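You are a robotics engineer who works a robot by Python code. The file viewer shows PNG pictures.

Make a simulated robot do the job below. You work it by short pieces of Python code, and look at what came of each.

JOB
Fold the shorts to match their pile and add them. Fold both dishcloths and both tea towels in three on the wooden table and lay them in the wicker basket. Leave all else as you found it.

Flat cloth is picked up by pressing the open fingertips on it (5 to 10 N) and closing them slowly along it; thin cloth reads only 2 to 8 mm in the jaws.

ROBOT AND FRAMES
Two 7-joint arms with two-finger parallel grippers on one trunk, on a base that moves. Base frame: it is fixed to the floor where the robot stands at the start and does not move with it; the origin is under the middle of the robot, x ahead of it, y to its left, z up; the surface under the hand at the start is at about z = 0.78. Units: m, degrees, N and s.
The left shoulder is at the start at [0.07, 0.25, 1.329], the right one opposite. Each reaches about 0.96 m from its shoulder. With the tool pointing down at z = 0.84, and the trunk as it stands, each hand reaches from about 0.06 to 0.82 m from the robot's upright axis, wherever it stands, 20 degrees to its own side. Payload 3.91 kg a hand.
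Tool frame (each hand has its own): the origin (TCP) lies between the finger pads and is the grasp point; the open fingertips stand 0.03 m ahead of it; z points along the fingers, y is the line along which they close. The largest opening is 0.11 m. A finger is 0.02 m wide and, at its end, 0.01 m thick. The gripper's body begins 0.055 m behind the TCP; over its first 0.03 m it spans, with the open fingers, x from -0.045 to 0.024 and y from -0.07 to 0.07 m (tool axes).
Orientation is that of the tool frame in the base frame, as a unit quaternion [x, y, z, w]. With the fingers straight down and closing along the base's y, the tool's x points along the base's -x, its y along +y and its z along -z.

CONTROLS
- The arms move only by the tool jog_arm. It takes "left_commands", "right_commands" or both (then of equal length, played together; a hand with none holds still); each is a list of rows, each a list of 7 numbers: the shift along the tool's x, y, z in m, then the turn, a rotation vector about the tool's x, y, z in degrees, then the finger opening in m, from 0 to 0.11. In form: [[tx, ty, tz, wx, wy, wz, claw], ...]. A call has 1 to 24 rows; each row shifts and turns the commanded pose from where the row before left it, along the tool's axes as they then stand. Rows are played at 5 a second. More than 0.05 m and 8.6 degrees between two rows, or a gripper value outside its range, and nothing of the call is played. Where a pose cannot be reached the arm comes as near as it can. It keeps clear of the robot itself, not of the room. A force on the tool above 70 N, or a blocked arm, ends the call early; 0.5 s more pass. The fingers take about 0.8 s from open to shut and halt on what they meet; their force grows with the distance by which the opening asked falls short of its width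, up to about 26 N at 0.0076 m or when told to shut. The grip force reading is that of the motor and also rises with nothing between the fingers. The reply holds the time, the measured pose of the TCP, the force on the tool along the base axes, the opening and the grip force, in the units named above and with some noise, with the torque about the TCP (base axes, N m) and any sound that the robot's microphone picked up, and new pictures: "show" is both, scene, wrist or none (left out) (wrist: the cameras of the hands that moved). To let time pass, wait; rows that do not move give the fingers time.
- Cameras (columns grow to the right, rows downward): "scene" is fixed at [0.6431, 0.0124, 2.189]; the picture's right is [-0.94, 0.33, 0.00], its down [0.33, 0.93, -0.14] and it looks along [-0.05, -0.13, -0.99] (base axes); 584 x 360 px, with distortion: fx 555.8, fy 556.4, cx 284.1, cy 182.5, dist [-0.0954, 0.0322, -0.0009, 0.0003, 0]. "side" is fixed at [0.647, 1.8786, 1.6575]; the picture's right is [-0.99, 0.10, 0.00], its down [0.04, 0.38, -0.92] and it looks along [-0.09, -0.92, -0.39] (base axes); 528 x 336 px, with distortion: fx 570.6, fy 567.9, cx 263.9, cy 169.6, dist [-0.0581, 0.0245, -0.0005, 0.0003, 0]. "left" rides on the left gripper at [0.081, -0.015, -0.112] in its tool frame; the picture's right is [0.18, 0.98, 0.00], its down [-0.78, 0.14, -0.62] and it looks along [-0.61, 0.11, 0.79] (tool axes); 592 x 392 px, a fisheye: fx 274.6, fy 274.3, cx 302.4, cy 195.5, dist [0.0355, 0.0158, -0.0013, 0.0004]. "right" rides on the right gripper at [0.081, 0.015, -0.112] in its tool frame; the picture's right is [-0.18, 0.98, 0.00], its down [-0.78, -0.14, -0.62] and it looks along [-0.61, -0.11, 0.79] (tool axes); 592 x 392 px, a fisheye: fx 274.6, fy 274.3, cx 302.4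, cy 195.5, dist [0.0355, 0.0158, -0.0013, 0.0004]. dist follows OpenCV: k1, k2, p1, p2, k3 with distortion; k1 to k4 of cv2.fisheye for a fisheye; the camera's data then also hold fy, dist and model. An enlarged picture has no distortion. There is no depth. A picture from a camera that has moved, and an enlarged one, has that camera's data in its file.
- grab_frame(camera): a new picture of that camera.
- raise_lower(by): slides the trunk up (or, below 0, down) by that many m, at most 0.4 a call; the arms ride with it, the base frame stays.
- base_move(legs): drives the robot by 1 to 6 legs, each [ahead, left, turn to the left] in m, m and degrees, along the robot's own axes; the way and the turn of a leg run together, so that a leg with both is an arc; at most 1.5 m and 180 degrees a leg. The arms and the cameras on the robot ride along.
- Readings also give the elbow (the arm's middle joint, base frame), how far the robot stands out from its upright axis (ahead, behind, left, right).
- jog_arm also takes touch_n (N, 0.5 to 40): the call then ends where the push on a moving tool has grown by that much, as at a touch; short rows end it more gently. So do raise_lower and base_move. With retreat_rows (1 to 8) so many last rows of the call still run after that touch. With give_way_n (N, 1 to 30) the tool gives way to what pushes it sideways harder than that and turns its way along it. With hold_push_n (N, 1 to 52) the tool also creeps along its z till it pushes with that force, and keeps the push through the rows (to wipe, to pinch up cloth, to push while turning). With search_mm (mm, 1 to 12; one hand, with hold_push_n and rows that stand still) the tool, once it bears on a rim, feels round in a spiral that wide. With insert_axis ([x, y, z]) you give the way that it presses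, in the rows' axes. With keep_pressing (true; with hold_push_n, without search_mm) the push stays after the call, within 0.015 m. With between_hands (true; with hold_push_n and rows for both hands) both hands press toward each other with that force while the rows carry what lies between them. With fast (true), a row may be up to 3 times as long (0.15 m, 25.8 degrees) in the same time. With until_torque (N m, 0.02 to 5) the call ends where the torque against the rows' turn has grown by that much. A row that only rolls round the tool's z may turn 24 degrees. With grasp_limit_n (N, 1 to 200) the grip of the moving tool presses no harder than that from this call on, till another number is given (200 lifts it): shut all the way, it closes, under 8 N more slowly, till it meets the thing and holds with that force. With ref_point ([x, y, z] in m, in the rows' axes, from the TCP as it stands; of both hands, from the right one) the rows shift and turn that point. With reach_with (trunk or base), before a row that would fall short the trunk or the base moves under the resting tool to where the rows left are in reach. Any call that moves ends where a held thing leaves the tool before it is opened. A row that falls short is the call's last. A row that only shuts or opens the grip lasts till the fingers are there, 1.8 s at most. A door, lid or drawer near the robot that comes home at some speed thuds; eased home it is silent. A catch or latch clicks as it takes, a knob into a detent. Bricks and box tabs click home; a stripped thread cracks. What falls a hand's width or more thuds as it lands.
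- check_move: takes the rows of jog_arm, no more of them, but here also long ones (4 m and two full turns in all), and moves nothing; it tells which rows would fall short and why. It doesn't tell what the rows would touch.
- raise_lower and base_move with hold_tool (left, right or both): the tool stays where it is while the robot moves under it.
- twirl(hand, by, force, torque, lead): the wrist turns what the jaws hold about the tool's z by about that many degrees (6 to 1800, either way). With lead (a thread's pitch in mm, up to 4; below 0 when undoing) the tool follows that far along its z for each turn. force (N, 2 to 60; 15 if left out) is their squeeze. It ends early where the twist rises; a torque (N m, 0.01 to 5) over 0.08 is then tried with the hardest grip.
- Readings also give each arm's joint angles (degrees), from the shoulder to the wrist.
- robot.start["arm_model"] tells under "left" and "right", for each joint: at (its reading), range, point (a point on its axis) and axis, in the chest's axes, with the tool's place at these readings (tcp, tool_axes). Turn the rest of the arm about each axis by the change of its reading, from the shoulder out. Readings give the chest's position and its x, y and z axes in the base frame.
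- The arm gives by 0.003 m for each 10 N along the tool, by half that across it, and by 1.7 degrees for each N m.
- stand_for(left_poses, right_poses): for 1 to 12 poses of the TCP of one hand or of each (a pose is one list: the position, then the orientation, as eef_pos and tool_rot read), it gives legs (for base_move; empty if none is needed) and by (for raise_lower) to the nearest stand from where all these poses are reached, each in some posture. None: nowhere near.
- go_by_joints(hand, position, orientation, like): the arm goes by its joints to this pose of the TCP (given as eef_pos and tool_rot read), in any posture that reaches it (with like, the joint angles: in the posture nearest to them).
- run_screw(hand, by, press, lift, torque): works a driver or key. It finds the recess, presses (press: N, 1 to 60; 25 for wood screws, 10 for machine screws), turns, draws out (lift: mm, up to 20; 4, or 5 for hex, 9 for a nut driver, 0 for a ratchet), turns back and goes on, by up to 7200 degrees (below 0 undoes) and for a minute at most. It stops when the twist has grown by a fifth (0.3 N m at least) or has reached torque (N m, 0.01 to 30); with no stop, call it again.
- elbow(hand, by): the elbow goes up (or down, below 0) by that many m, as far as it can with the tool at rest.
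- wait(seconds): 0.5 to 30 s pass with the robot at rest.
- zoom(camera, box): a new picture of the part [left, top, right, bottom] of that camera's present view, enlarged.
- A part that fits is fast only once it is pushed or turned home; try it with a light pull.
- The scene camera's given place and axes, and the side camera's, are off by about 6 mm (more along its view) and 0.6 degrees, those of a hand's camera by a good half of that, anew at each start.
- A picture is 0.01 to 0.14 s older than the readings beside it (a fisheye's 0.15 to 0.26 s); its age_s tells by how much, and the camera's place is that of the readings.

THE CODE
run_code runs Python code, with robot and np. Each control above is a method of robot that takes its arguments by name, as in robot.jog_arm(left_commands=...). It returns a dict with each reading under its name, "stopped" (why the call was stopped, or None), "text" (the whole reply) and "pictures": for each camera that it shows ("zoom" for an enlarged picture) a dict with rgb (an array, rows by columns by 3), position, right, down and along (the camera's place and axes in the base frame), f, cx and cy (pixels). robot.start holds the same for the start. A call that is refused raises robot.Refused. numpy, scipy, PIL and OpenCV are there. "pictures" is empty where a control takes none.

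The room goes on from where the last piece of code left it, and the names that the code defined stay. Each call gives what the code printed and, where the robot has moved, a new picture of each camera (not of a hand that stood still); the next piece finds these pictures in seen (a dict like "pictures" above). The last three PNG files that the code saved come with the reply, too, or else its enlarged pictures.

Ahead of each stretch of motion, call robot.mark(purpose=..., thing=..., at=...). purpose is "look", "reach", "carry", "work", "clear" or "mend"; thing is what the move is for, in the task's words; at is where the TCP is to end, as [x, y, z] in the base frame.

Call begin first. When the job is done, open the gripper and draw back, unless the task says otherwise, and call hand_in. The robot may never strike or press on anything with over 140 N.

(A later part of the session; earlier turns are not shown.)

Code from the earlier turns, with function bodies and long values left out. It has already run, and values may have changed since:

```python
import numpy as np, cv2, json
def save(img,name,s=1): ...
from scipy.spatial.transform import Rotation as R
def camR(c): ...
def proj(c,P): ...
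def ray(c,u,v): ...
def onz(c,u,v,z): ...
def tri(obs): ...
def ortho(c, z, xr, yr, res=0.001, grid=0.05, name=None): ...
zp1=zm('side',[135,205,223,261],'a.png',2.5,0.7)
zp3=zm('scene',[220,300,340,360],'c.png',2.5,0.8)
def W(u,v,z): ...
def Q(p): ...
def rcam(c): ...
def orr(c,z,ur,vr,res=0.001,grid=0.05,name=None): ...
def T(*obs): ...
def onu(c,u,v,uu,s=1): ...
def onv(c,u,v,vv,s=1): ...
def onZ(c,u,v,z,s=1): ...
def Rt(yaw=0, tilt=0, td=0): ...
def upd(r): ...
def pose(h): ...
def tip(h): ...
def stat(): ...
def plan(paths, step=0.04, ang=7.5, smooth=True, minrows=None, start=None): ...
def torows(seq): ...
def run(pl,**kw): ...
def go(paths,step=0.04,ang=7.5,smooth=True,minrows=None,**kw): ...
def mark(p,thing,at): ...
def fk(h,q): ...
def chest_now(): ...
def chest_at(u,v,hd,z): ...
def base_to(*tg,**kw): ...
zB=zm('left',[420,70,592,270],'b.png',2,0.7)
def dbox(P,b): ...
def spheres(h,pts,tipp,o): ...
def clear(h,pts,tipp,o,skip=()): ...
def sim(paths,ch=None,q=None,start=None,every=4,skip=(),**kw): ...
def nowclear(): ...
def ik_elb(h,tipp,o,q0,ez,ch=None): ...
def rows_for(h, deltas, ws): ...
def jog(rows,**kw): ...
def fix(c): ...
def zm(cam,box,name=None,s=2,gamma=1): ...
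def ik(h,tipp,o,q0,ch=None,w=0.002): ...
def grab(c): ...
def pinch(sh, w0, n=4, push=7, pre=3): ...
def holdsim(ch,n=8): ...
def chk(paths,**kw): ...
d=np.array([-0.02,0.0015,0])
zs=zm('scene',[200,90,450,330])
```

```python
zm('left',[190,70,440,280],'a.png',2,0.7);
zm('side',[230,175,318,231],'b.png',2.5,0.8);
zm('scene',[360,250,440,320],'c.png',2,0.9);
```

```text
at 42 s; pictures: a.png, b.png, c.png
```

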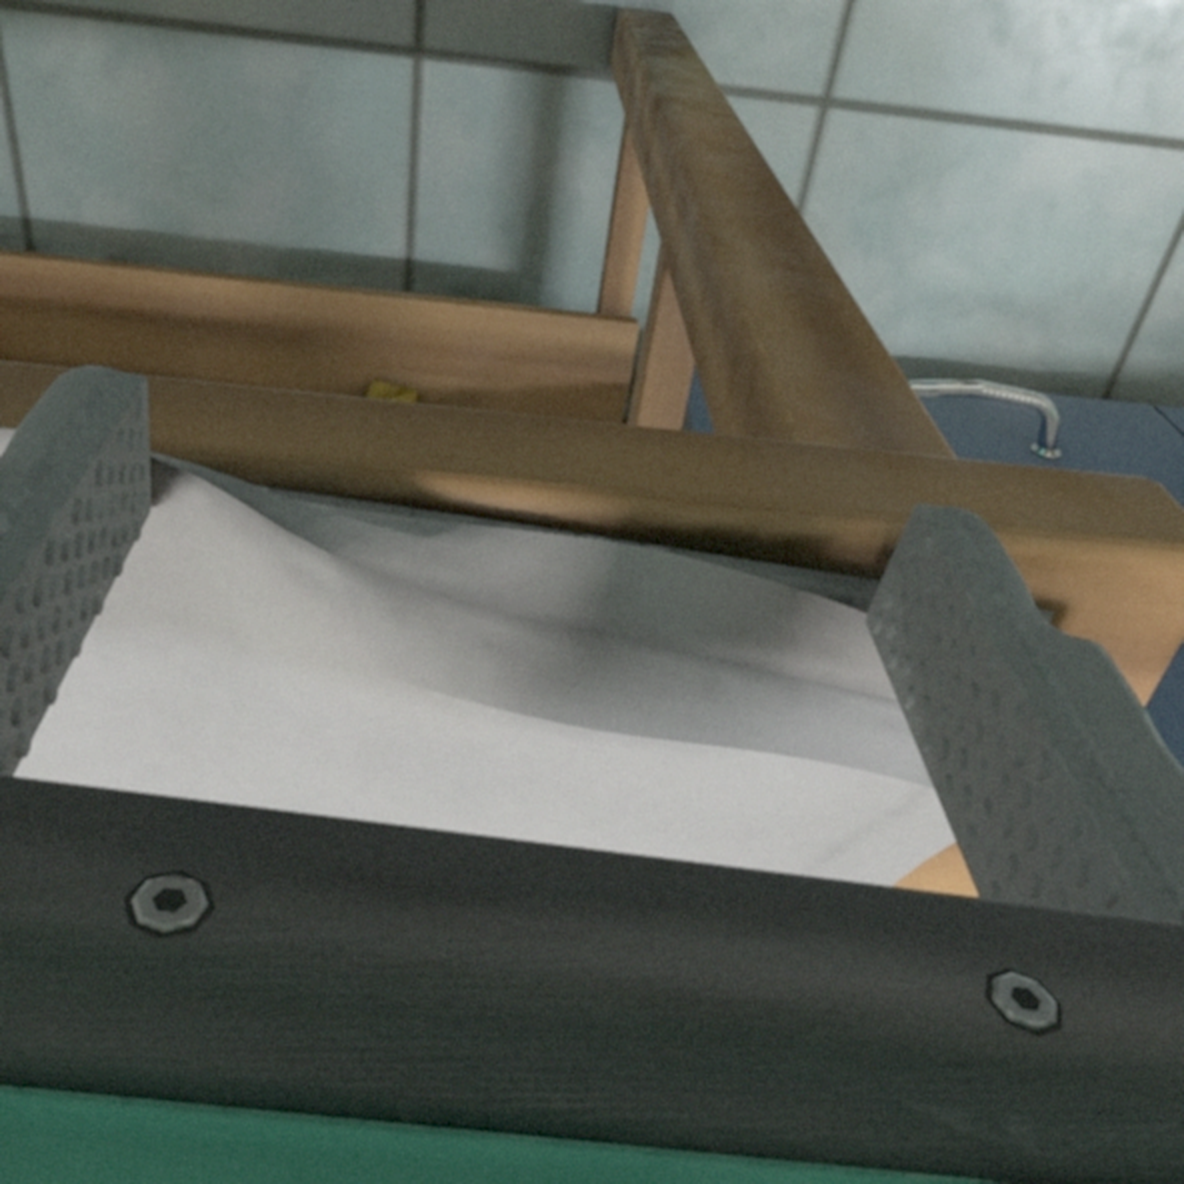

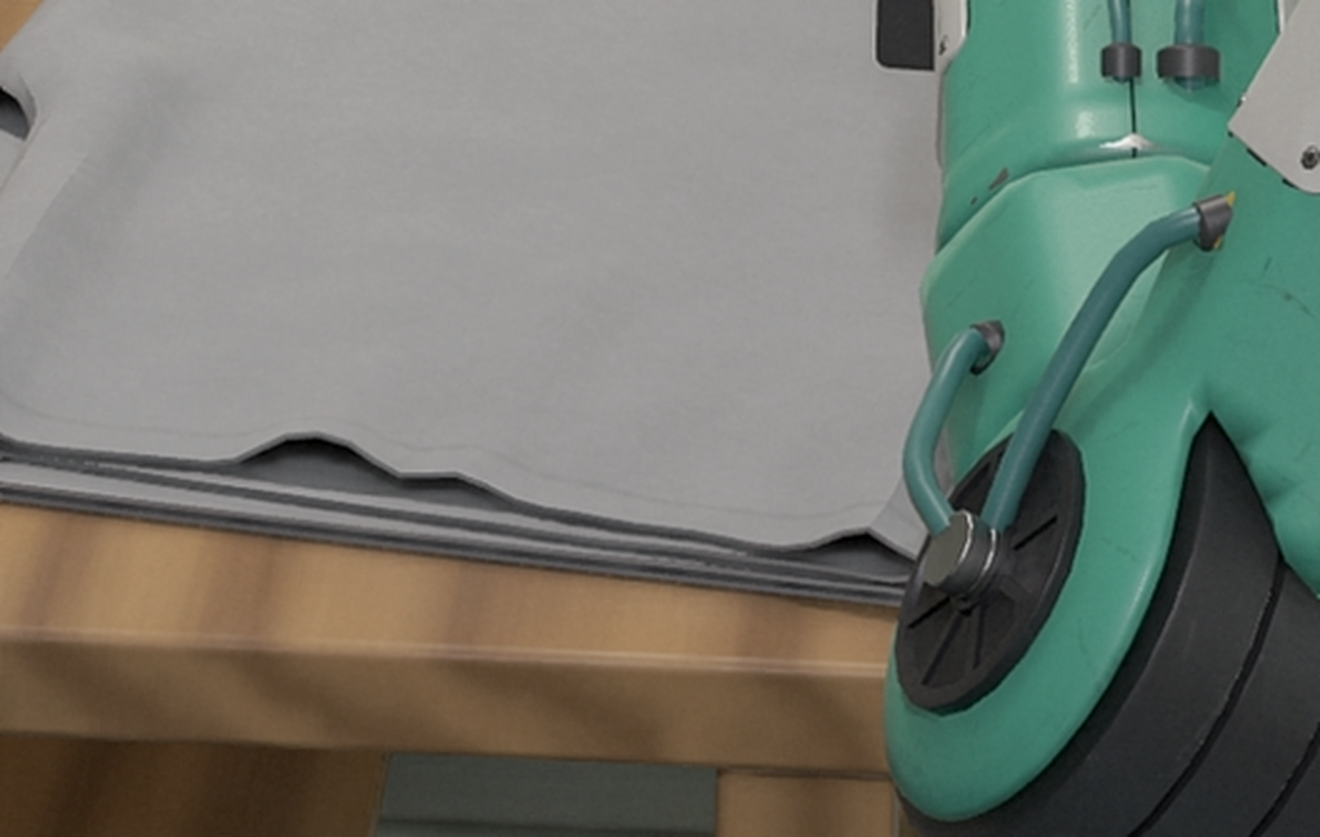

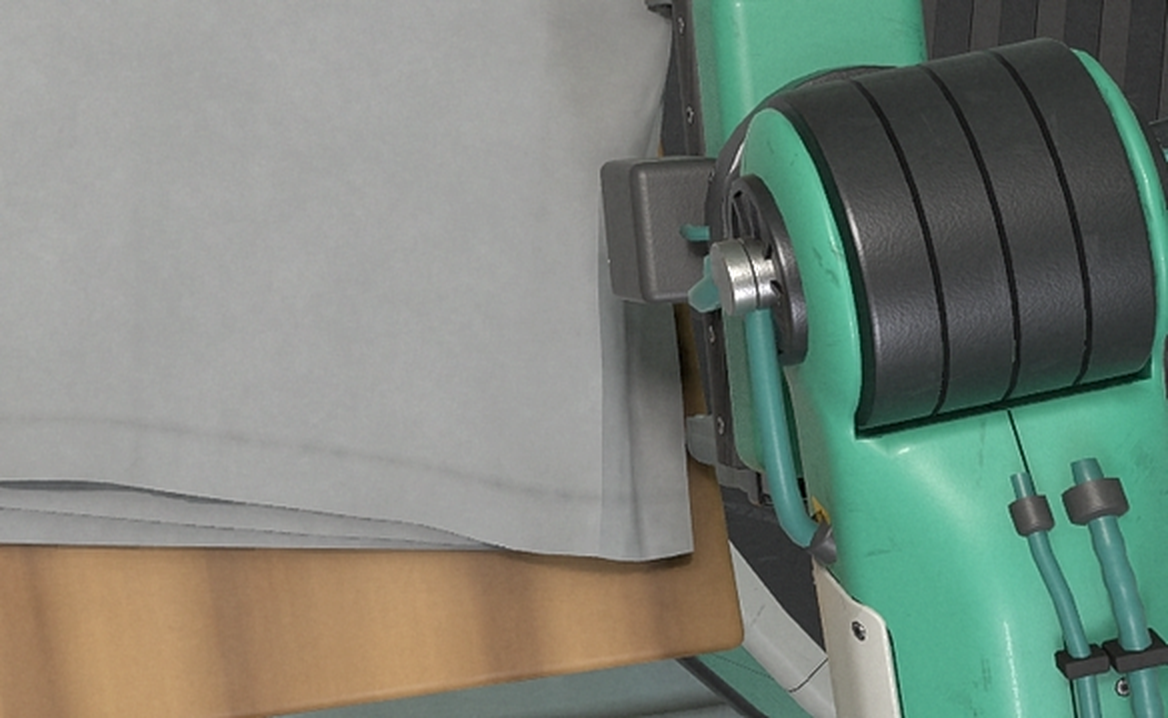

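```python
zB2=dict(zB); zB2['rgb']=(255*(zB['rgb']/255.)**0.6).astype(np.uint8)
orr(zB2,0.806,(0.5,0.95),(0.3,0.75),res=0.0005,name='a.png');
print('front-right top corner',T((zB,412,342,2),(zp1,1205,203,2.5)),T((zB,412,342,2),(fix(zp3),1187,800,2.5)))
zm('right',[200,20,560,160],'b.png',2,0.6);
zm('side',[185,290,273,336],'c.png',2,0.6);
```

```text
front-right top corner (array([0.5665, 0.3877, 0.8144]), array([0.0087, 0.0087])) (array([0.5643, 0.3836, 0.8128]), array([0.007, 0.007]))
at 42 s; pictures: a.png, b.png, c.png
```

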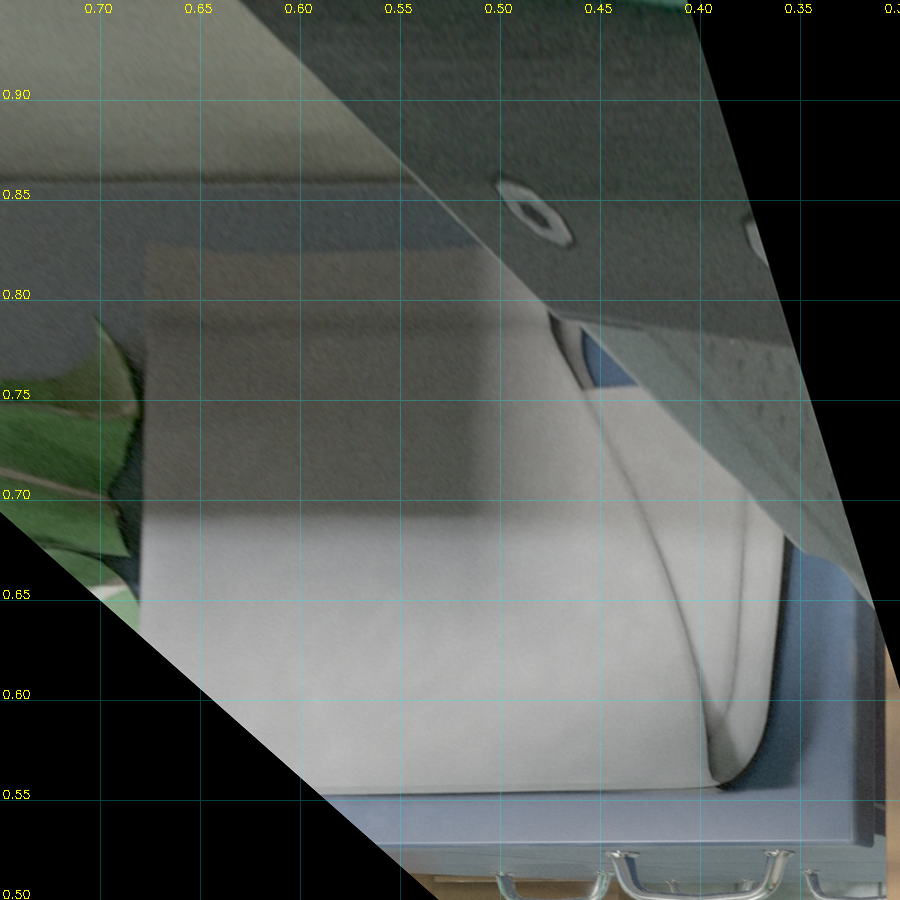

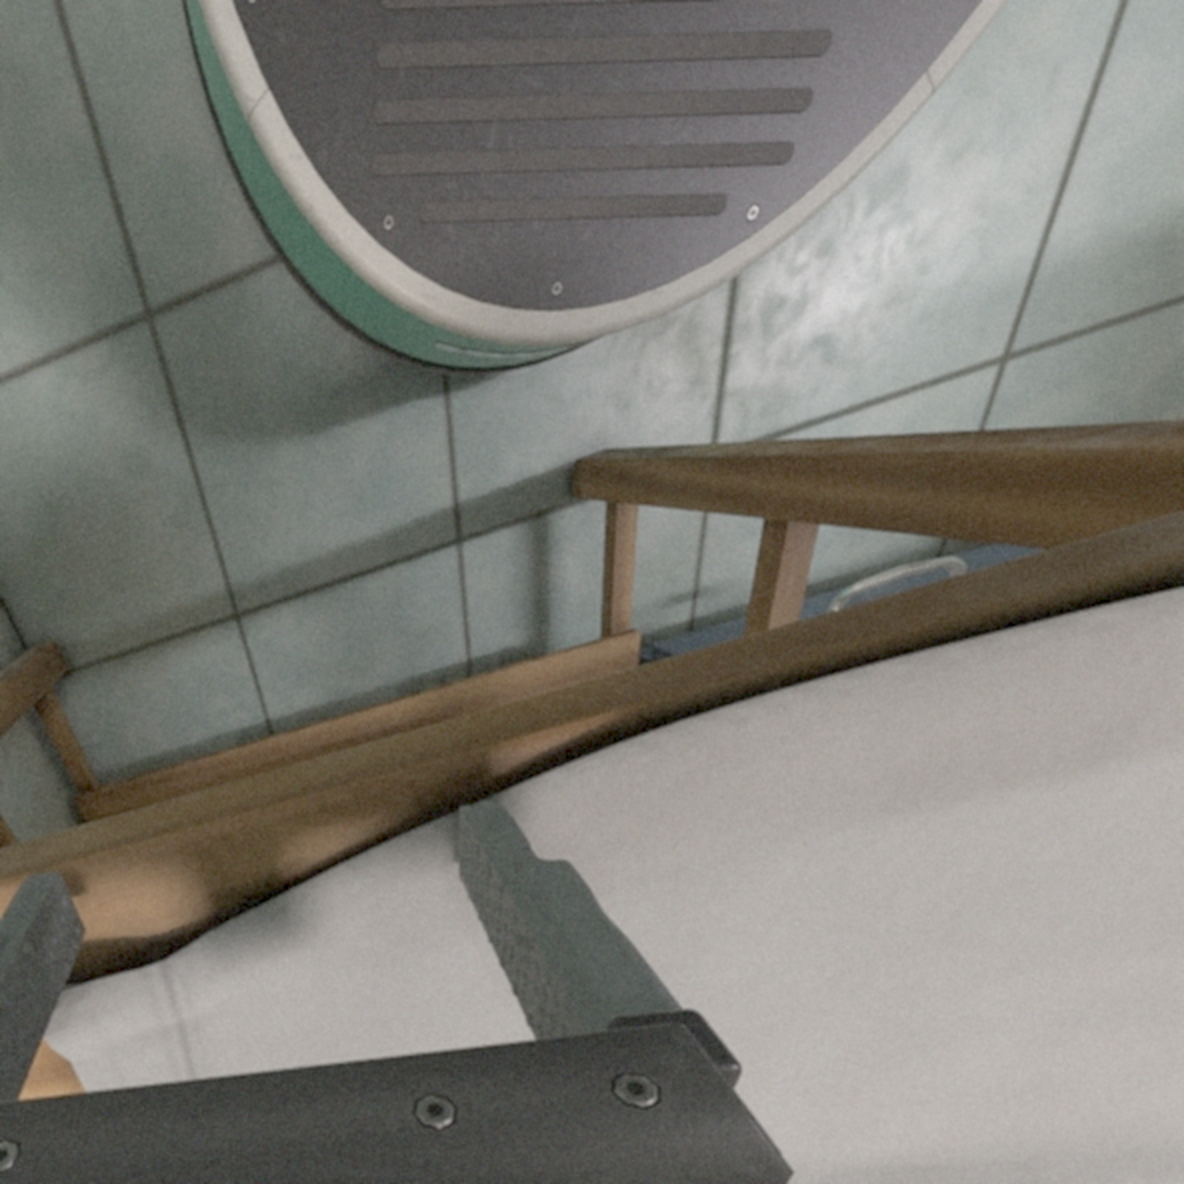

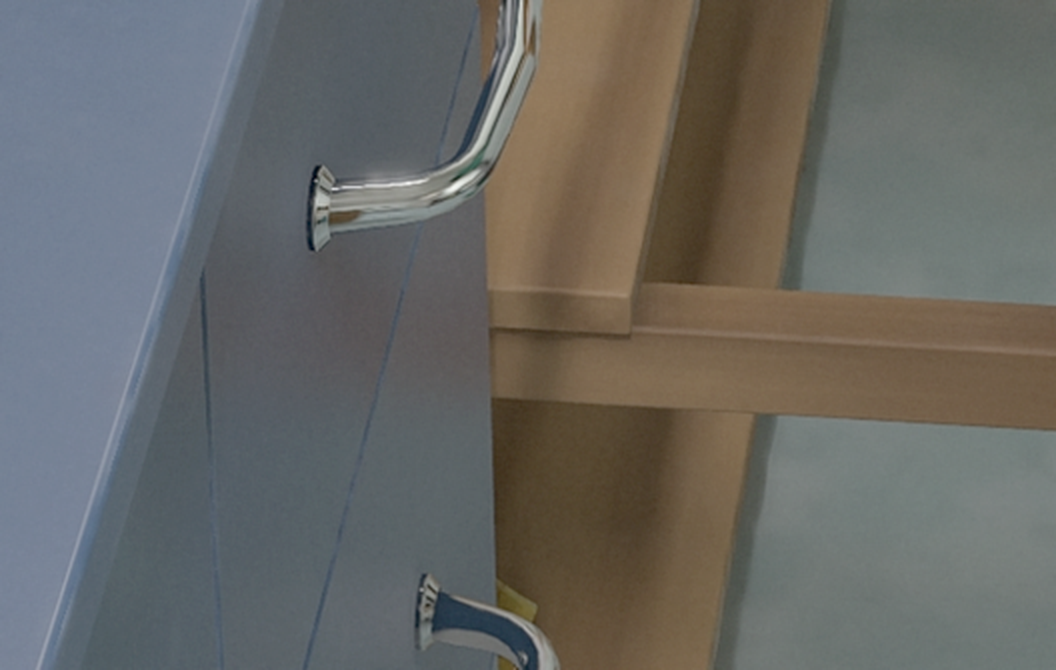

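```python
def pair(c,yaw,tilt,z,half=0.098,w=0):
    # both hands on a line through c; the left hand lies toward direction yaw (0=+u, 90=+v)
    a=np.radians(yaw); f=np.array([np.cos(a),np.sin(a)]); o=Rt(yaw,tilt,yaw-90)
    return ((*(np.array(c)+half*f),z),o,w),((*(np.array(c)-half*f),z),o,w)
def pairs(L): 
    x=[pair(*a) for a in L]; return {'left':[a[0] for a in x],'right':[a[1] for a in x]}
C0=(0.44,0.0625)
PA={'left':[((0.36,0.19,0.83),Rt(-6),0.09),((0.52,0.06,0.825),Rt(-11),0.07),((0.536,0.044,0.792),Rt(-11),0.07)],
    'right':[((0.32,-0.09,0.82),Rt(-8),0.09),((0.341,0.06,0.82),Rt(-11),0.07),((0.3437,0.081,0.792),Rt(-11),0.07)]}
q=sim(PA,every=4); print(chk(PA))
st={h:PA[h][-1] for h in PA}
PB=pairs([(C0,-11,0,0.90),((0.445,0.07),10,8,1.0),((0.46,0.08),45,28,1.04),((0.47,0.085),75,50,1.04)])
q=sim(PB,q=q,start=st,every=4)
```

```text
l 0 [0.3  0.21 0.79] e0.000 elb [0.27 0.57 0.92] [  23   27  -62  124   34 -107   83] (0.095, 'table', 'body')
l 4 [0.42 0.15 0.83] e0.000 elb [0.36 0.51 0.97] [  40   22  -61  107   46 -105   75] (0.134, 'table', 'body')
l 8 [0.52 0.06 0.82] e0.000 elb [0.4  0.41 1.01] [ 52  10 -64  80  49 -98  63] (0.129, 'table', 'body')
l 10 [0.54 0.04 0.79] e0.000 elb [0.4  0.39 1.01] [ 52   7 -66  71  48 -93  59] (0.096, 'table', 'body')
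left worst (0.095, 'table', 'body', 0)
r 0 [ 0.32 -0.11  0.79] e0.000 elb [ 0.02 -0.34  0.99] [ 27  44 -51 116  48 -96  45] (0.063, 'swall', 'elbow')
r 4 [ 0.33 -0.04  0.82] e0.000 elb [ 0.07 -0.3   0.97] [  31   36  -55  119   47 -103   56] (0.098, 'swall', 'elbow')
r 8 [0.34 0.06 0.82] e0.000 elb [ 0.13 -0.23  0.95] [  36   23  -64  114   44 -106   68] (0.124, 'table', 'body')
r 10 [0.34 0.08 0.79] e0.000 elb [ 0.14 -0.22  0.95] [  36   21  -68  110   42 -102   69] (0.096, 'table', 'body')
right worst (0.063, 'swall', 'elbow', 0)
every row is in reach
l 0 [0.54 0.04 0.79] e0.000 elb [0.4  0.39 1.01] [ 52   7 -66  71  48 -93  59] (0.096, 'table', 'body')
l 4 [0.54 0.05 0.94] e0.000 elb [0.43 0.4  1.05] [  59   10  -59   84   56 -105   71] (0.105, 'shelf', 'fore')
l 8 [0.54 0.11 1.02] e0.000 elb [0.44 0.48 1.07] [  59   21  -52  102   60 -104   99] (0.092, 'baskets', 'fore')
l 12 [0.53 0.15 1.04] e0.000 elb [0.42 0.54 1.05] [ 54  29 -49 118  50 -99 125] (0.125, 'baskets', 'fore')
l 16 [0.5  0.18 1.04] e0.000 elb [0.39 0.55 1.02] [  47   30  -55  132   20 -103  150] (0.155, 'shelf', 'body')
l 17 [0.5  0.18 1.04] e0.000 elb [0.39 0.55 1.01] [  46   29  -58  134   12 -107  156] (0.166, 'shelf', 'body')
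left worst (0.088, 'shelf', 'fore', 6)
r 0 [0.34 0.08 0.79] e0.000 elb [ 0.14 -0.22  0.95] [  37   22  -69  110   43 -102   70] (0.096, 'table', 'body')
r 4 [0.34 0.08 0.94] e0.000 elb [ 0.22 -0.24  1.03] [  53   20  -67  120   61 -115   75] (0.162, 'swall', 'elbow')
r 8 [0.36 0.04 1.02] e0.000 elb [ 0.27 -0.27  1.17] [  77   24  -80  124   74 -113   59] (0.127, 'swall', 'elbow')
r 12 [0.39 0.01 1.04] e0.000 elb [ 0.27 -0.28  1.26] [  91   25  -94  126   67 -105   39] (0.116, 'swall', 'elbow')
r 16 [ 0.43 -0.01  1.04] e0.000 elb [ 0.25 -0.31  1.29] [  97   30 -107  133   42  -92   23] (0.09, 'swall', 'elbow')
r 17 [ 0.44 -0.01  1.04] e0.000 elb [ 0.24 -0.32  1.29] [  97   32 -110  133   34  -88   19] (0.081, 'swall', 'elbow')
right worst (0.081, 'swall', 'elbow', 17)
at 42 s; pictures: scene, side
```

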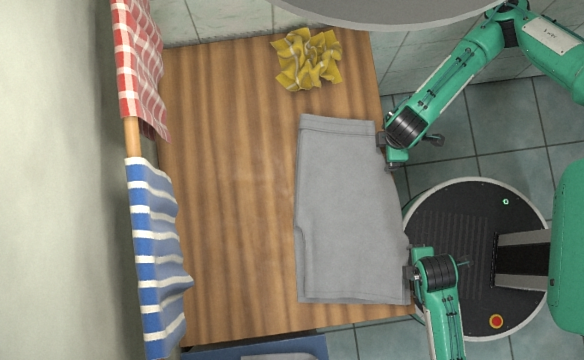

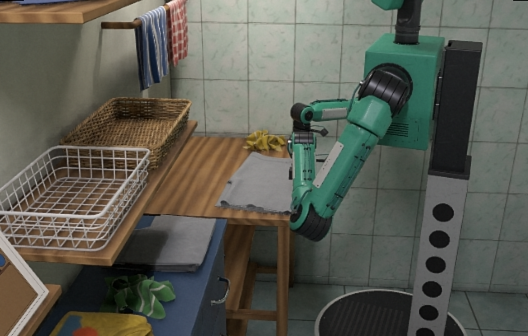

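```python
import io, contextlib
def quiet(f,*a,**k):
    with contextlib.redirect_stdout(io.StringIO()): return f(*a,**k)
qA=quiet(sim,PA)
cp,cR=chest_now()
for dz in (0.15,):
    ch=(cp+[0,0,dz],cR); st={h:(np.array(PA[h][-1][0])+[0,0,dz],PA[h][-1][1],0) for h in PA}
    PB=pairs([((0.445,0.07),10,10,1.0),((0.46,0.08),45,30,1.035),((0.47,0.085),75,55,1.035)])
    q=sim(PB,q=qA,start=st,ch=ch,every=4)
    # ride to the pile
    ch2=chest_at(0.0,0.60,0,1.25+dz); Rr=R.from_matrix(ch2[1]@cR.T)
    st={h:(ch2[0]+Rr.apply(np.array(PB[h][-1][0])-ch[0]),Rr*PB[h][-1][1],0) for h in PB}
    print({h:st[h][0] for h in st})
    PC=pairs([((0.60,0.525),90,85,1.015),((0.865,0.525),90,92,1.012),((0.825,0.525),90,92,1.005),((0.59,0.525),90,70,0.828),((0.51,0.525),90,70,0.85)])
    sim(PC,q=q,start=st,ch=ch2,every=2)
```

```text
l 0 [0.54 0.04 0.94] e0.000 elb [0.4  0.39 1.16] [ 52   7 -66  71  48 -93  59] (0.134, 'shelf', 'fore')
l 4 [0.54 0.09 1.  ] e0.000 elb [0.39 0.46 1.14] [ 47  16 -56  88  49 -94  79] (0.11, 'baskets', 'fore')
l 8 [0.54 0.13 1.03] e0.000 elb [0.35 0.53 1.11] [ 37  24 -48 106  39 -89 102] (0.126, 'baskets', 'fore')
l 12 [0.52 0.16 1.03] e0.000 elb [0.28 0.56 1.07] [ 25  26 -44 118  16 -82 122] (0.147, 'shelf', 'body')
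l 16 [0.5  0.18 1.03] e0.000 elb [0.21 0.56 1.04] [ 12  23 -47 123 -18 -79 142] (0.172, 'shelf', 'body')
left worst (0.11, 'baskets', 'fore', 4)
r 0 [0.34 0.08 0.94] e0.000 elb [ 0.14 -0.22  1.1 ] [  37   22  -69  110   43 -102   70] (0.175, 'swall', 'elbow')
r 4 [0.35 0.05 1.  ] e0.000 elb [ 0.2  -0.25  1.16] [  50   23  -77  115   49 -109   58] (0.153, 'swall', 'elbow')
r 8 [0.37 0.02 1.03] e0.000 elb [ 0.24 -0.27  1.23] [  64   24  -91  119   46 -107   44] (0.131, 'swall', 'elbow')
r 12 [0.41 0.   1.03] e0.000 elb [ 0.25 -0.28  1.29] [  73   26 -106  122   31  -99   32] (0.116, 'swall', 'elbow')
r 16 [ 0.44 -0.01  1.03] e0.000 elb [ 0.24 -0.3   1.31] [  77   29 -119  123    6  -88   25] (0.098, 'swall', 'elbow')
right worst (0.098, 'swall', 'elbow', 16)
{'left': array([0.5418, 0.7018, 1.0371]), 'right': array([0.5419, 0.5058, 1.0372])}
l 0 [0.54 0.7  1.04] e0.000 elb [0.17 0.99 1.04] [ 12  23 -47 123 -18 -79 142] (0.109, 'baskets', 'body')
l 2 [0.56 0.65 1.02] e0.000 elb [0.16 0.95 1.02] [ 11  17 -54 113 -41 -67 154] (0.113, 'baskets', 'body')
l 4 [0.6  0.62 1.01] e0.000 elb [0.18 0.93 1.02] [ 13  14 -57  99 -62 -58 171] (0.098, 'shelf', 'body')
l 6 [0.67 0.62 1.01] e0.000 elb [0.19 0.89 1.02] [ 15   7 -47  88 -66 -47 172] (0.028, 'shelf', 'body')
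l 8 [0.78 0.62 1.01] e0.004 elb [0.21 0.75 1.04] [ 17 -14 -16  70 -90 -19 172] (0.005, 'shelf', 'body')
l 10 [0.85 0.62 1.01] e0.026 elb [0.27 0.74 1.07] [ 28 -15 -11  58 -90 -16 172] (-0.003, 'shelf', 'wrist')
l 12 [0.85 0.62 1.01] e0.031 elb [0.27 0.74 1.07] [ 27 -15 -11  58 -90 -16 172] (-0.001, 'shelf', 'wrist')
l 14 [0.8  0.62 0.99] e0.016 elb [0.23 0.75 1.05] [ 20 -14 -14  65 -90 -18 172] (0.026, 'shelf', 'body')
l 16 [0.74 0.62 0.94] e0.008 elb [0.18 0.75 1.03] [ 13 -14 -15  69 -90 -19 172] (0.064, 'shelf', 'body')
l 18 [0.68 0.62 0.88] e0.007 elb [0.13 0.75 1.02] [  5 -14 -16  71 -90 -19 172] (0.049, 'cab', 'body')
l 20 [0.62 0.62 0.84] e0.003 elb [0.08 0.75 1.01] [ -2 -13 -17  74 -90 -20 172] (0.027, 'cab', 'body')
l 22 [0.56 0.62 0.83] e0.000 elb [0.03 0.76 1.01] [-10 -12 -19  81 -86 -21 167] (0.074, 'handles', 'body')
l 24 [0.51 0.62 0.85] e0.000 elb [-0.02  0.77  1.02] [-17 -11 -23  90 -84 -23 164] (0.122, 'handles', 'body')
left worst (-0.006, 'shelf', 'wrist', 11)
r 0 [0.54 0.51 1.04] e0.000 elb [0.42 0.17 1.31] [  77   29 -119  123    6  -88   25] (0.109, 'baskets', 'body')
r 2 [0.56 0.45 1.02] e0.000 elb [0.4  0.14 1.3 ] [  74   34 -127  119  -16  -89   32] (0.113, 'baskets', 'body')
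r 4 [0.6  0.43 1.01] e0.000 elb [0.39 0.15 1.27] [  71   33 -130  108  -32  -91   39] (0.098, 'shelf', 'body')
r 6 [0.67 0.43 1.01] e0.000 elb [0.4  0.16 1.28] [  71   31 -127   97  -31  -83   41] (0.028, 'shelf', 'body')
r 8 [0.78 0.43 1.01] e0.000 elb [0.42 0.2  1.28] [  72   25 -125   79  -30  -71   47] (0.005, 'shelf', 'body')
r 10 [0.85 0.43 1.01] e0.000 elb [0.43 0.24 1.26] [  71   18 -124   60  -31  -61   53] (-0.008, 'shelf', 'fore')
r 12 [0.85 0.43 1.01] e0.000 elb [0.43 0.25 1.26] [  70   17 -124   59  -32  -62   54] (-0.004, 'shelf', 'fore')
r 14 [0.8  0.43 0.99] e0.000 elb [0.43 0.22 1.26] [  70   22 -125   70  -30  -67   50] (0.026, 'shelf', 'body')
r 16 [0.74 0.43 0.94] e0.000 elb [0.41 0.21 1.24] [  67   23 -126   76  -29  -70   48] (0.064, 'shelf', 'body')
r 18 [0.68 0.43 0.88] e0.000 elb [0.4  0.2  1.21] [  62   24 -128   79  -29  -73   49] (0.049, 'cab', 'body')
r 20 [0.62 0.43 0.84] e0.000 elb [0.38 0.2  1.19] [  57   25 -129   82  -28  -75   48] (0.027, 'cab', 'body')
r 22 [0.56 0.43 0.83] e0.000 elb [0.37 0.18 1.18] [  55   27 -129   90  -29  -79   46] (0.068, 'table', 'cam')
r 24 [0.51 0.43 0.85] e0.000 elb [0.35 0.16 1.18] [  54   30 -130   99  -31  -86   43] (0.087, 'table', 'cam')
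right worst (-0.015, 'shelf', 'fore', 11)
at 42 s; pictures: none, as the robot has not moved
```

```python
FL=R.from_euler('z',180,degrees=True)
def pairs(L,flipL=False,flipR=False): 
    x=[pair(*a) for a in L]
    f=lambda a,fl:(a[0],a[1]*FL if fl else a[1],a[2])
    return {'left':[f(a[0],flipL) for a in x],'right':[f(a[1],flipR) for a in x]}
PA={'left':[((0.37,0.19,0.83),Rt(-50),0.09),((0.47,0.12,0.835),Rt(-125),0.08),((0.53,0.05,0.82),Rt(-188),0.07),((0.536,0.044,0.792),Rt(-191),0.07)],
    'right':[((0.32,-0.09,0.82),Rt(-8),0.09),((0.33,-0.01,0.825),Rt(-10),0.08),((0.342,0.07,0.82),Rt(-11),0.07),((0.3437,0.081,0.792),Rt(-11),0.07)]}
qA=sim(PA,every=7)
for dz in (0.2,):
    ch=(cp+[0,0,dz],cR); st={h:(np.array(PA[h][-1][0])+[0,0,dz],PA[h][-1][1],0) for h in PA}
    PB=pairs([((0.445,0.07),15,0,1.03),((0.45,0.085),55,8,1.04),((0.47,0.085),75,45,1.04)],True)
    q=sim(PB,q=qA,start=st,ch=ch,every=4)
    ch2=chest_at(0.05,0.56,0,1.25+dz); Rr=R.from_matrix(ch2[1]@cR.T)
    st={h:(ch2[0]+Rr.apply(np.array(PB[h][-1][0])-ch[0]),Rr*PB[h][-1][1],0) for h in PB}
    print({h:st[h][0] for h in st})
    PC=pairs([((0.64,0.525),90,85,1.015),((0.865,0.525),90,92,1.012),((0.825,0.525),90,92,1.005),((0.59,0.525),90,70,0.828),((0.51,0.525),90,70,0.85)],True)
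    sim(PC,q=q,start=st,ch=ch2,every=2)
```

```text
l 0 [0.3  0.21 0.79] e0.000 elb [0.27 0.57 0.92] [  23   27  -62  124   34 -107   83] (0.095, 'table', 'body')
l 7 [0.37 0.19 0.83] e0.000 elb [0.37 0.56 1.  ] [  44   30  -72  118   52 -100   43] (0.134, 'table', 'body')
l 14 [0.44 0.14 0.83] e0.000 elb [0.42 0.51 1.05] [ 57  26 -80 104  60 -92 -13] (0.133, 'shelf', 'elbow')
l 21 [0.5  0.09 0.83] e0.000 elb [0.45 0.45 1.09] [ 65  18 -85  88  66 -86 -68] (0.102, 'shelf', 'fore')
l 27 [0.54 0.04 0.79] e0.000 elb [0.45 0.4  1.09] [  66   10  -90   71   69  -79 -112] (0.096, 'table', 'body')
left worst (0.095, 'shelf', 'fore', 24)
r 0 [ 0.32 -0.11  0.79] e0.000 elb [ 0.02 -0.34  0.99] [ 27  44 -51 116  48 -96  45] (0.063, 'swall', 'elbow')
r 7 [ 0.32 -0.09  0.82] e0.000 elb [ 0.04 -0.33  0.99] [  30   43  -53  119   50 -100   51] (0.068, 'swall', 'elbow')
r 14 [ 0.33 -0.04  0.82] e0.000 elb [ 0.08 -0.31  0.98] [  34   37  -59  119   49 -102   60] (0.091, 'swall', 'elbow')
r 21 [0.33 0.02 0.82] e0.000 elb [ 0.13 -0.28  0.98] [  39   30  -67  117   49 -102   68] (0.122, 'swall', 'elbow')
r 27 [0.34 0.08 0.79] e0.000 elb [ 0.16 -0.24  0.97] [ 42  23 -74 110  47 -98  74] (0.096, 'table', 'body')
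right worst (0.063, 'swall', 'elbow', 0)
l 0 [0.54 0.04 0.99] e0.000 elb [0.45 0.4  1.29] [  66   10  -90   71   69  -79 -112] (0.118, 'baskets', 'fore')
l 4 [0.54 0.1  1.03] e0.000 elb [0.45 0.45 1.3 ] [ 67  18 -86  82  69 -84 -86] (0.106, 'baskets', 'fore')
l 8 [0.52 0.15 1.04] e0.000 elb [0.44 0.53 1.29] [ 63  28 -83  97  62 -83 -55] (0.1, 'baskets', 'cam')
l 12 [0.5  0.17 1.04] e0.000 elb [0.41 0.57 1.26] [ 56  35 -82 111  41 -81 -27] (0.126, 'baskets', 'cam')
l 16 [0.5  0.18 1.04] e0.000 elb [0.38 0.59 1.22] [ 47  35 -85 119   4 -83  -4] (0.178, 'baskets', 'elbow')
left worst (0.096, 'baskets', 'cam', 9)
r 0 [0.34 0.08 0.99] e0.000 elb [ 0.16 -0.24  1.17] [ 42  23 -75 110  47 -98  74] (0.159, 'swall', 'elbow')
r 4 [0.35 0.04 1.03] e0.000 elb [ 0.18 -0.28  1.22] [ 50  29 -77 114  55 -96  49] (0.118, 'swall', 'elbow')
r 8 [0.38 0.01 1.04] e0.000 elb [ 0.19 -0.3   1.26] [ 56  31 -82 114  55 -93  23] (0.1, 'swall', 'elbow')
r 12 [ 0.41 -0.    1.04] e0.000 elb [ 0.19 -0.31  1.28] [ 60  33 -90 116  40 -88   9] (0.09, 'swall', 'elbow')
r 16 [ 0.44 -0.01  1.04] e0.000 elb [ 0.18 -0.31  1.27] [  60   34 -100  118    9  -83    7] (0.085, 'swall', 'elbow')
right worst (0.085, 'swall', 'elbow', 15)
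{'left': array([0.5919, 0.6618, 1.0421]), 'right': array([0.592 , 0.4658, 1.0422])}
l 0 [0.59 0.66 1.04] e0.000 elb [0.37 1.03 1.22] [ 47  35 -85 119   4 -83  -4] (0.04, 'baskets', 'body')
l 2 [0.6  0.64 1.03] e0.000 elb [0.36 1.01 1.2 ] [ 43  32 -90 114 -15 -82   2] (0.058, 'baskets', 'body')
l 4 [0.62 0.63 1.02] e0.000 elb [0.36 0.99 1.18] [ 41  29 -94 106 -33 -81  10] (0.063, 'shelf', 'body')
l 6 [0.64 0.62 1.01] e0.000 elb [0.36 0.96 1.17] [ 41  25 -97  96 -48 -81  18] (0.058, 'shelf', 'body')
l 8 [0.71 0.62 1.01] e0.000 elb [0.39 0.94 1.18] [ 44  22 -95  86 -47 -75  23] (0.003, 'shelf', 'body')
l 10 [0.81 0.62 1.01] e0.000 elb [0.42 0.9  1.19] [ 49  15 -94  66 -47 -64  30] (0.007, 'shelf', 'body')
l 12 [0.86 0.62 1.01] e0.000 elb [0.43 0.86 1.2 ] [ 51   9 -94  51 -51 -58  38] (-0.005, 'shelf', 'fore')
l 14 [0.82 0.62 1.  ] e0.000 elb [0.42 0.88 1.19] [ 49  13 -95  60 -51 -63  35] (0.019, 'shelf', 'body')
l 16 [0.77 0.62 0.97] e0.000 elb [0.4  0.9  1.18] [ 45  16 -95  68 -47 -66  31] (0.042, 'shelf', 'body')
l 18 [0.71 0.62 0.91] e0.000 elb [0.37 0.91 1.15] [ 40  17 -97  70 -47 -68  31] (0.075, 'cab', 'body')
l 20 [0.65 0.62 0.85] e0.000 elb [0.34 0.91 1.13] [ 35  17 -99  70 -46 -69  32] (0.027, 'cab', 'body')
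l 22 [0.59 0.62 0.83] e0.000 elb [0.32 0.92 1.12] [  31   18 -100   75  -44  -71   29] (0.053, 'cab', 'body')
l 24 [0.54 0.62 0.84] e0.000 elb [0.3  0.93 1.11] [  28   21 -101   83  -46  -77   28] (0.095, 'handles', 'body')
l 25 [0.51 0.62 0.85] e0.000 elb [0.29 0.94 1.11] [  27   22 -102   87  -47  -81   26] (0.122, 'handles', 'body')
left worst (-0.005, 'shelf', 'fore', 12)
r 0 [0.59 0.47 1.04] e0.000 elb [0.42 0.1  1.28] [  60   34 -100  118    9  -83    7] (0.04, 'baskets', 'body')
r 2 [0.6  0.45 1.03] e0.000 elb [0.4  0.09 1.26] [  56   35 -105  116  -11  -82   14] (0.058, 'baskets', 'body')
r 4 [0.62 0.43 1.02] e0.000 elb [0.39 0.1  1.24] [  53   35 -109  110  -29  -83   21] (0.063, 'shelf', 'body')
r 6 [0.64 0.43 1.01] e0.000 elb [0.39 0.11 1.23] [  51   32 -111  100  -43  -85   29] (0.058, 'shelf', 'body')
r 8 [0.71 0.43 1.01] e0.000 elb [0.41 0.13 1.23] [  54   29 -109   90  -42  -78   33] (0.003, 'shelf', 'body')
r 10 [0.81 0.43 1.01] e0.000 elb [0.44 0.18 1.24] [  57   22 -107   71  -42  -67   39] (0.007, 'shelf', 'body')
r 12 [0.86 0.43 1.01] e0.000 elb [0.45 0.21 1.24] [  57   17 -107   57  -44  -62   46] (-0.014, 'shelf', 'fore')
r 14 [0.82 0.43 1.  ] e0.000 elb [0.44 0.19 1.23] [  56   20 -108   65  -45  -67   43] (0.016, 'shelf', 'fore')
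r 16 [0.77 0.43 0.97] e0.000 elb [0.42 0.17 1.22] [  53   23 -109   73  -42  -69   40] (0.042, 'shelf', 'body')
r 18 [0.71 0.43 0.91] e0.000 elb [0.4  0.17 1.2 ] [  48   23 -110   75  -41  -71   40] (0.075, 'cab', 'body')
r 20 [0.65 0.43 0.85] e0.000 elb [0.37 0.17 1.17] [  43   23 -112   75  -41  -73   41] (0.027, 'cab', 'body')
r 22 [0.59 0.43 0.83] e0.000 elb [0.36 0.16 1.16] [  40   25 -113   80  -39  -74   39] (0.053, 'cab', 'body')
r 24 [0.54 0.43 0.84] e0.000 elb [0.34 0.15 1.15] [  37   27 -115   87  -41  -81   37] (0.075, 'table', 'cam')
r 25 [0.51 0.43 0.85] e0.000 elb [0.33 0.14 1.15] [  36   28 -115   91  -42  -84   36] (0.087, 'table', 'cam')
right worst (-0.014, 'shelf', 'fore', 12)
at 42 s; pictures: none, as the robot has not moved
```

```python
PA={'left':[((0.33,0.20,0.825),Rt(-25),0.09),((0.44,0.14,0.835),Rt(-115),0.08),((0.53,0.05,0.82),Rt(-188),0.07),((0.536,0.044,0.795),Rt(-191),0.07)],
    'right':[((0.32,-0.10,0.815),Rt(-8),0.09),((0.33,-0.01,0.825),Rt(-10),0.08),((0.342,0.07,0.82),Rt(-11),0.07),((0.3437,0.081,0.795),Rt(-11),0.07)]}
t=chk(PA); print(t)
if 'every row' in t:
    mark('reach','shorts',(0.536,0.044,0.825))
    go(PA,ang=12,step=0.03,minrows=[2,1,1,2],fast=True); stat(); nowclear()
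    fl,fr=grab('left'),grab('right')
    orr(fl,0.785,(0.4,0.7),(-0.1,0.2),res=0.0004,name='a.png'); orr(fr,0.785,(0.22,0.52),(-0.07,0.23),res=0.0004,name='b.png');
```

```text
every row is in reach
t 46.5 stopped None base [-0.0442  0.2214] -15.2 chest z 1.2496
left tip [0.5357 0.0437 0.794 ] z [-0.    0.01 -1.  ] x [ 0.98 -0.19 -0.  ] w 0.07 g 0.1 F [-0.   0.2  0.5] elb [0.448 0.397 1.09 ] [66.3, 9.9, -89.6, 72.5, 68.5, -79.9, -111.4]
right tip [0.3451 0.0801 0.7943] z [ 0.  0. -1.] x [-0.98  0.19 -0.  ] w 0.0713 g 0.0 F [-0.3 -0.3 -0.2] elb [ 0.146 -0.227  0.953] [37.1, 21.9, -69.2, 111.4, 42.8, -102.0, 70.6]
left [(0.098, 'table', 'body'), (0.1, 'shelf', 'fore')]
right [(0.098, 'table', 'body'), (0.172, 'swall', 'elbow')]
at 47 s; pictures: scene, right, left, side, a.png, b.png
```

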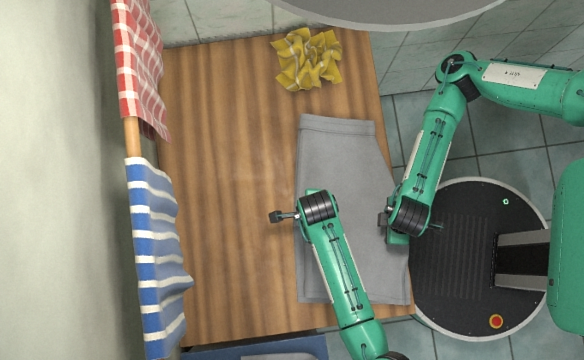

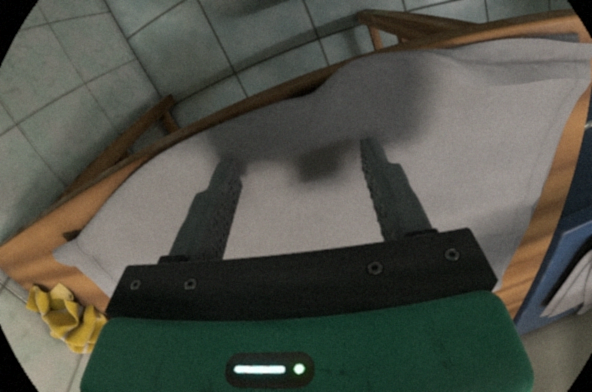

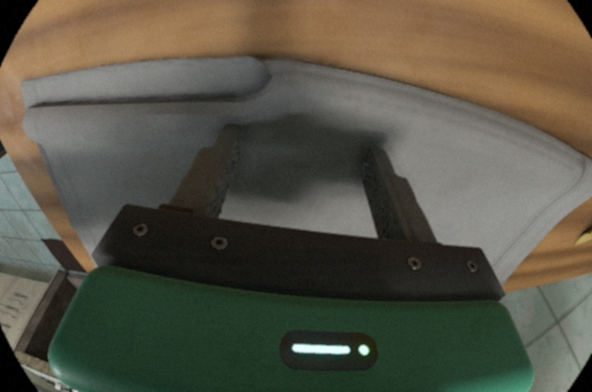

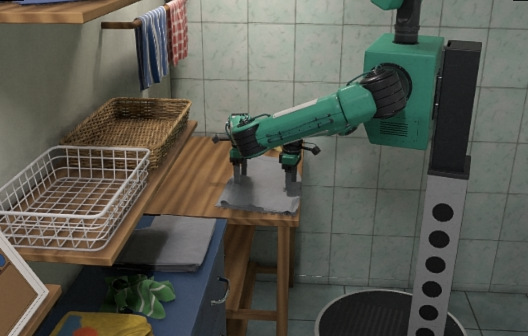

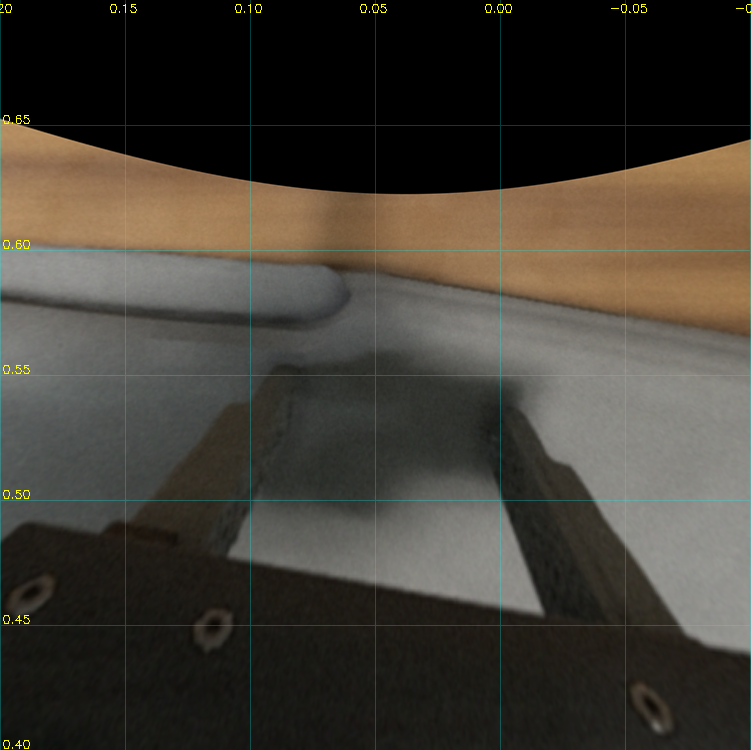

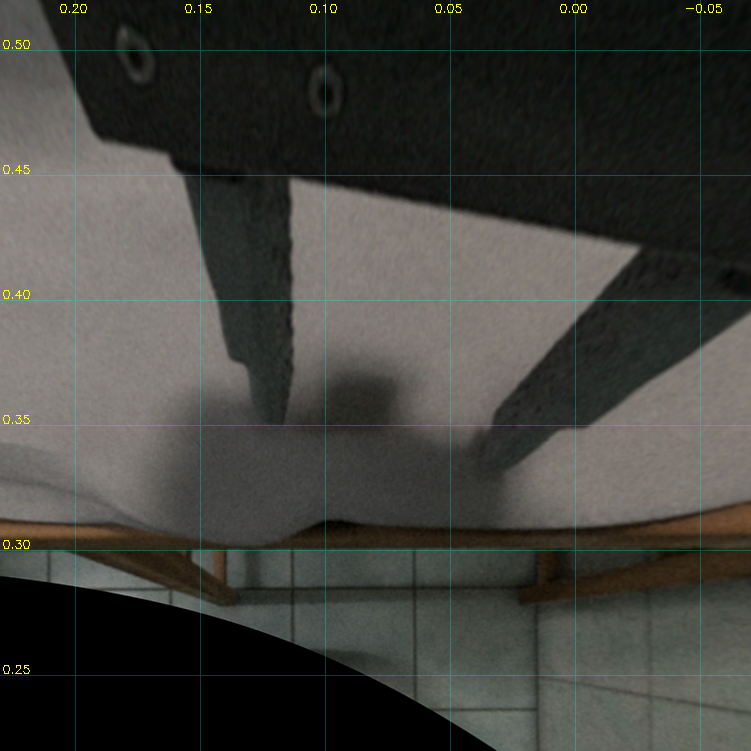

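```python
mark('work','shorts',(0.543,0.043,0.814))
go({'left':[((0.543,0.0425,0.786),Rt(-191),0.07)],'right':[((0.3437,0.081,0.786),Rt(-11),0.07)]})
r=pinch({'left':(0,0,0),'right':(0,0,0)},0.07,n=8,push=8,pre=3); stat()
zm('side',[200,130,330,225],'a.png',2,0.8);
```

```text
t 50.9 stopped None base [-0.0442  0.2214] -15.2 chest z 1.2494
left tip [0.5427 0.0415 0.7813] z [ 0. -0. -1.] x [ 0.98 -0.2   0.  ] w 0.009 g 20.1 F [-0.5 -0.2  8.4] elb [0.445 0.392 1.084] [65.4, 9.1, -89.6, 69.7, 67.9, -78.2, -113.5]
right tip [0.3443 0.0822 0.7823] z [ 0. -0. -1.] x [-0.98  0.19 -0.  ] w 0.0087 g 15.8 F [ 0.4 -0.1  6.5] elb [ 0.143 -0.224  0.949] [36.4, 21.6, -69.7, 109.9, 41.9, -100.9, 70.2]
at 51 s; pictures: scene, right, left, side, a.png
```

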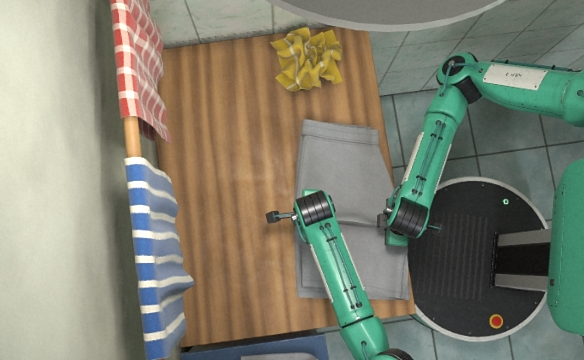

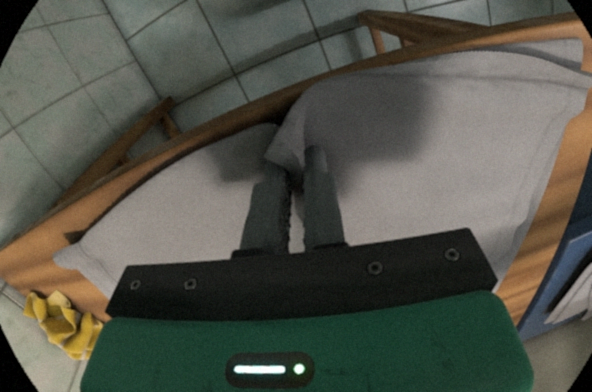

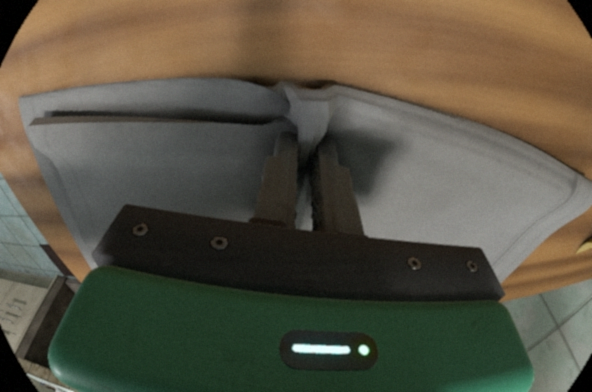

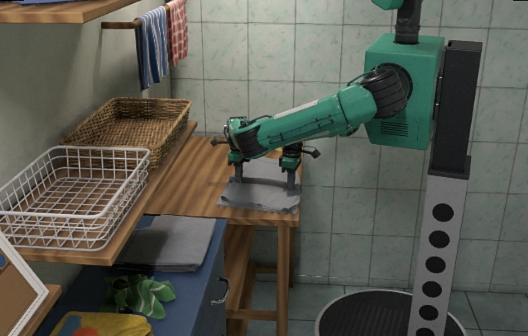

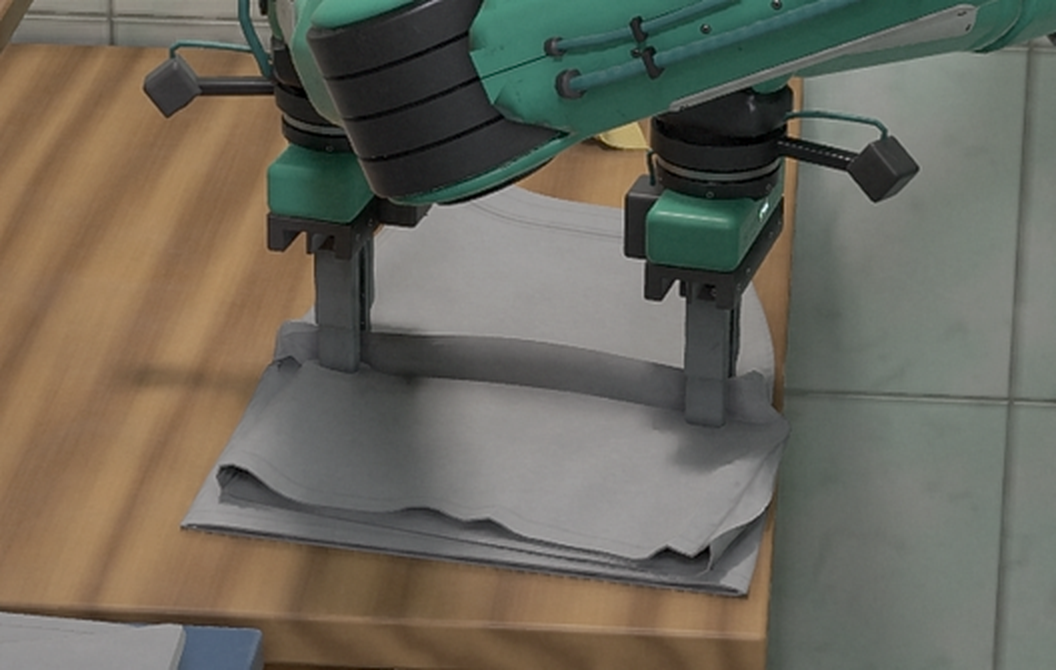

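```python
stat()
zs=zm('scene',[200,90,450,330])
orr(zs,0.787,(0.25,0.8),(-0.35,0.38),res=0.0007,name='a.png');
zm('right',[220,40,380,200],'b.png',1.6,0.6);
zm('left',[230,50,390,210],'c.png',1.6,0.6);
```

```text
t 50.9 stopped None base [-0.0442  0.2214] -15.2 chest z 1.2494
left tip [0.5427 0.0415 0.7813] z [ 0. -0. -1.] x [ 0.98 -0.2   0.  ] w 0.009 g 20.1 F [-0.5 -0.2  8.4] elb [0.445 0.392 1.084] [65.4, 9.1, -89.6, 69.7, 67.9, -78.2, -113.5]
right tip [0.3443 0.0822 0.7823] z [ 0. -0. -1.] x [-0.98  0.19 -0.  ] w 0.0087 g 15.8 F [ 0.4 -0.1  6.5] elb [ 0.143 -0.224  0.949] [36.4, 21.6, -69.7, 109.9, 41.9, -100.9, 70.2]
at 51 s; pictures: a.png, b.png, c.png
```

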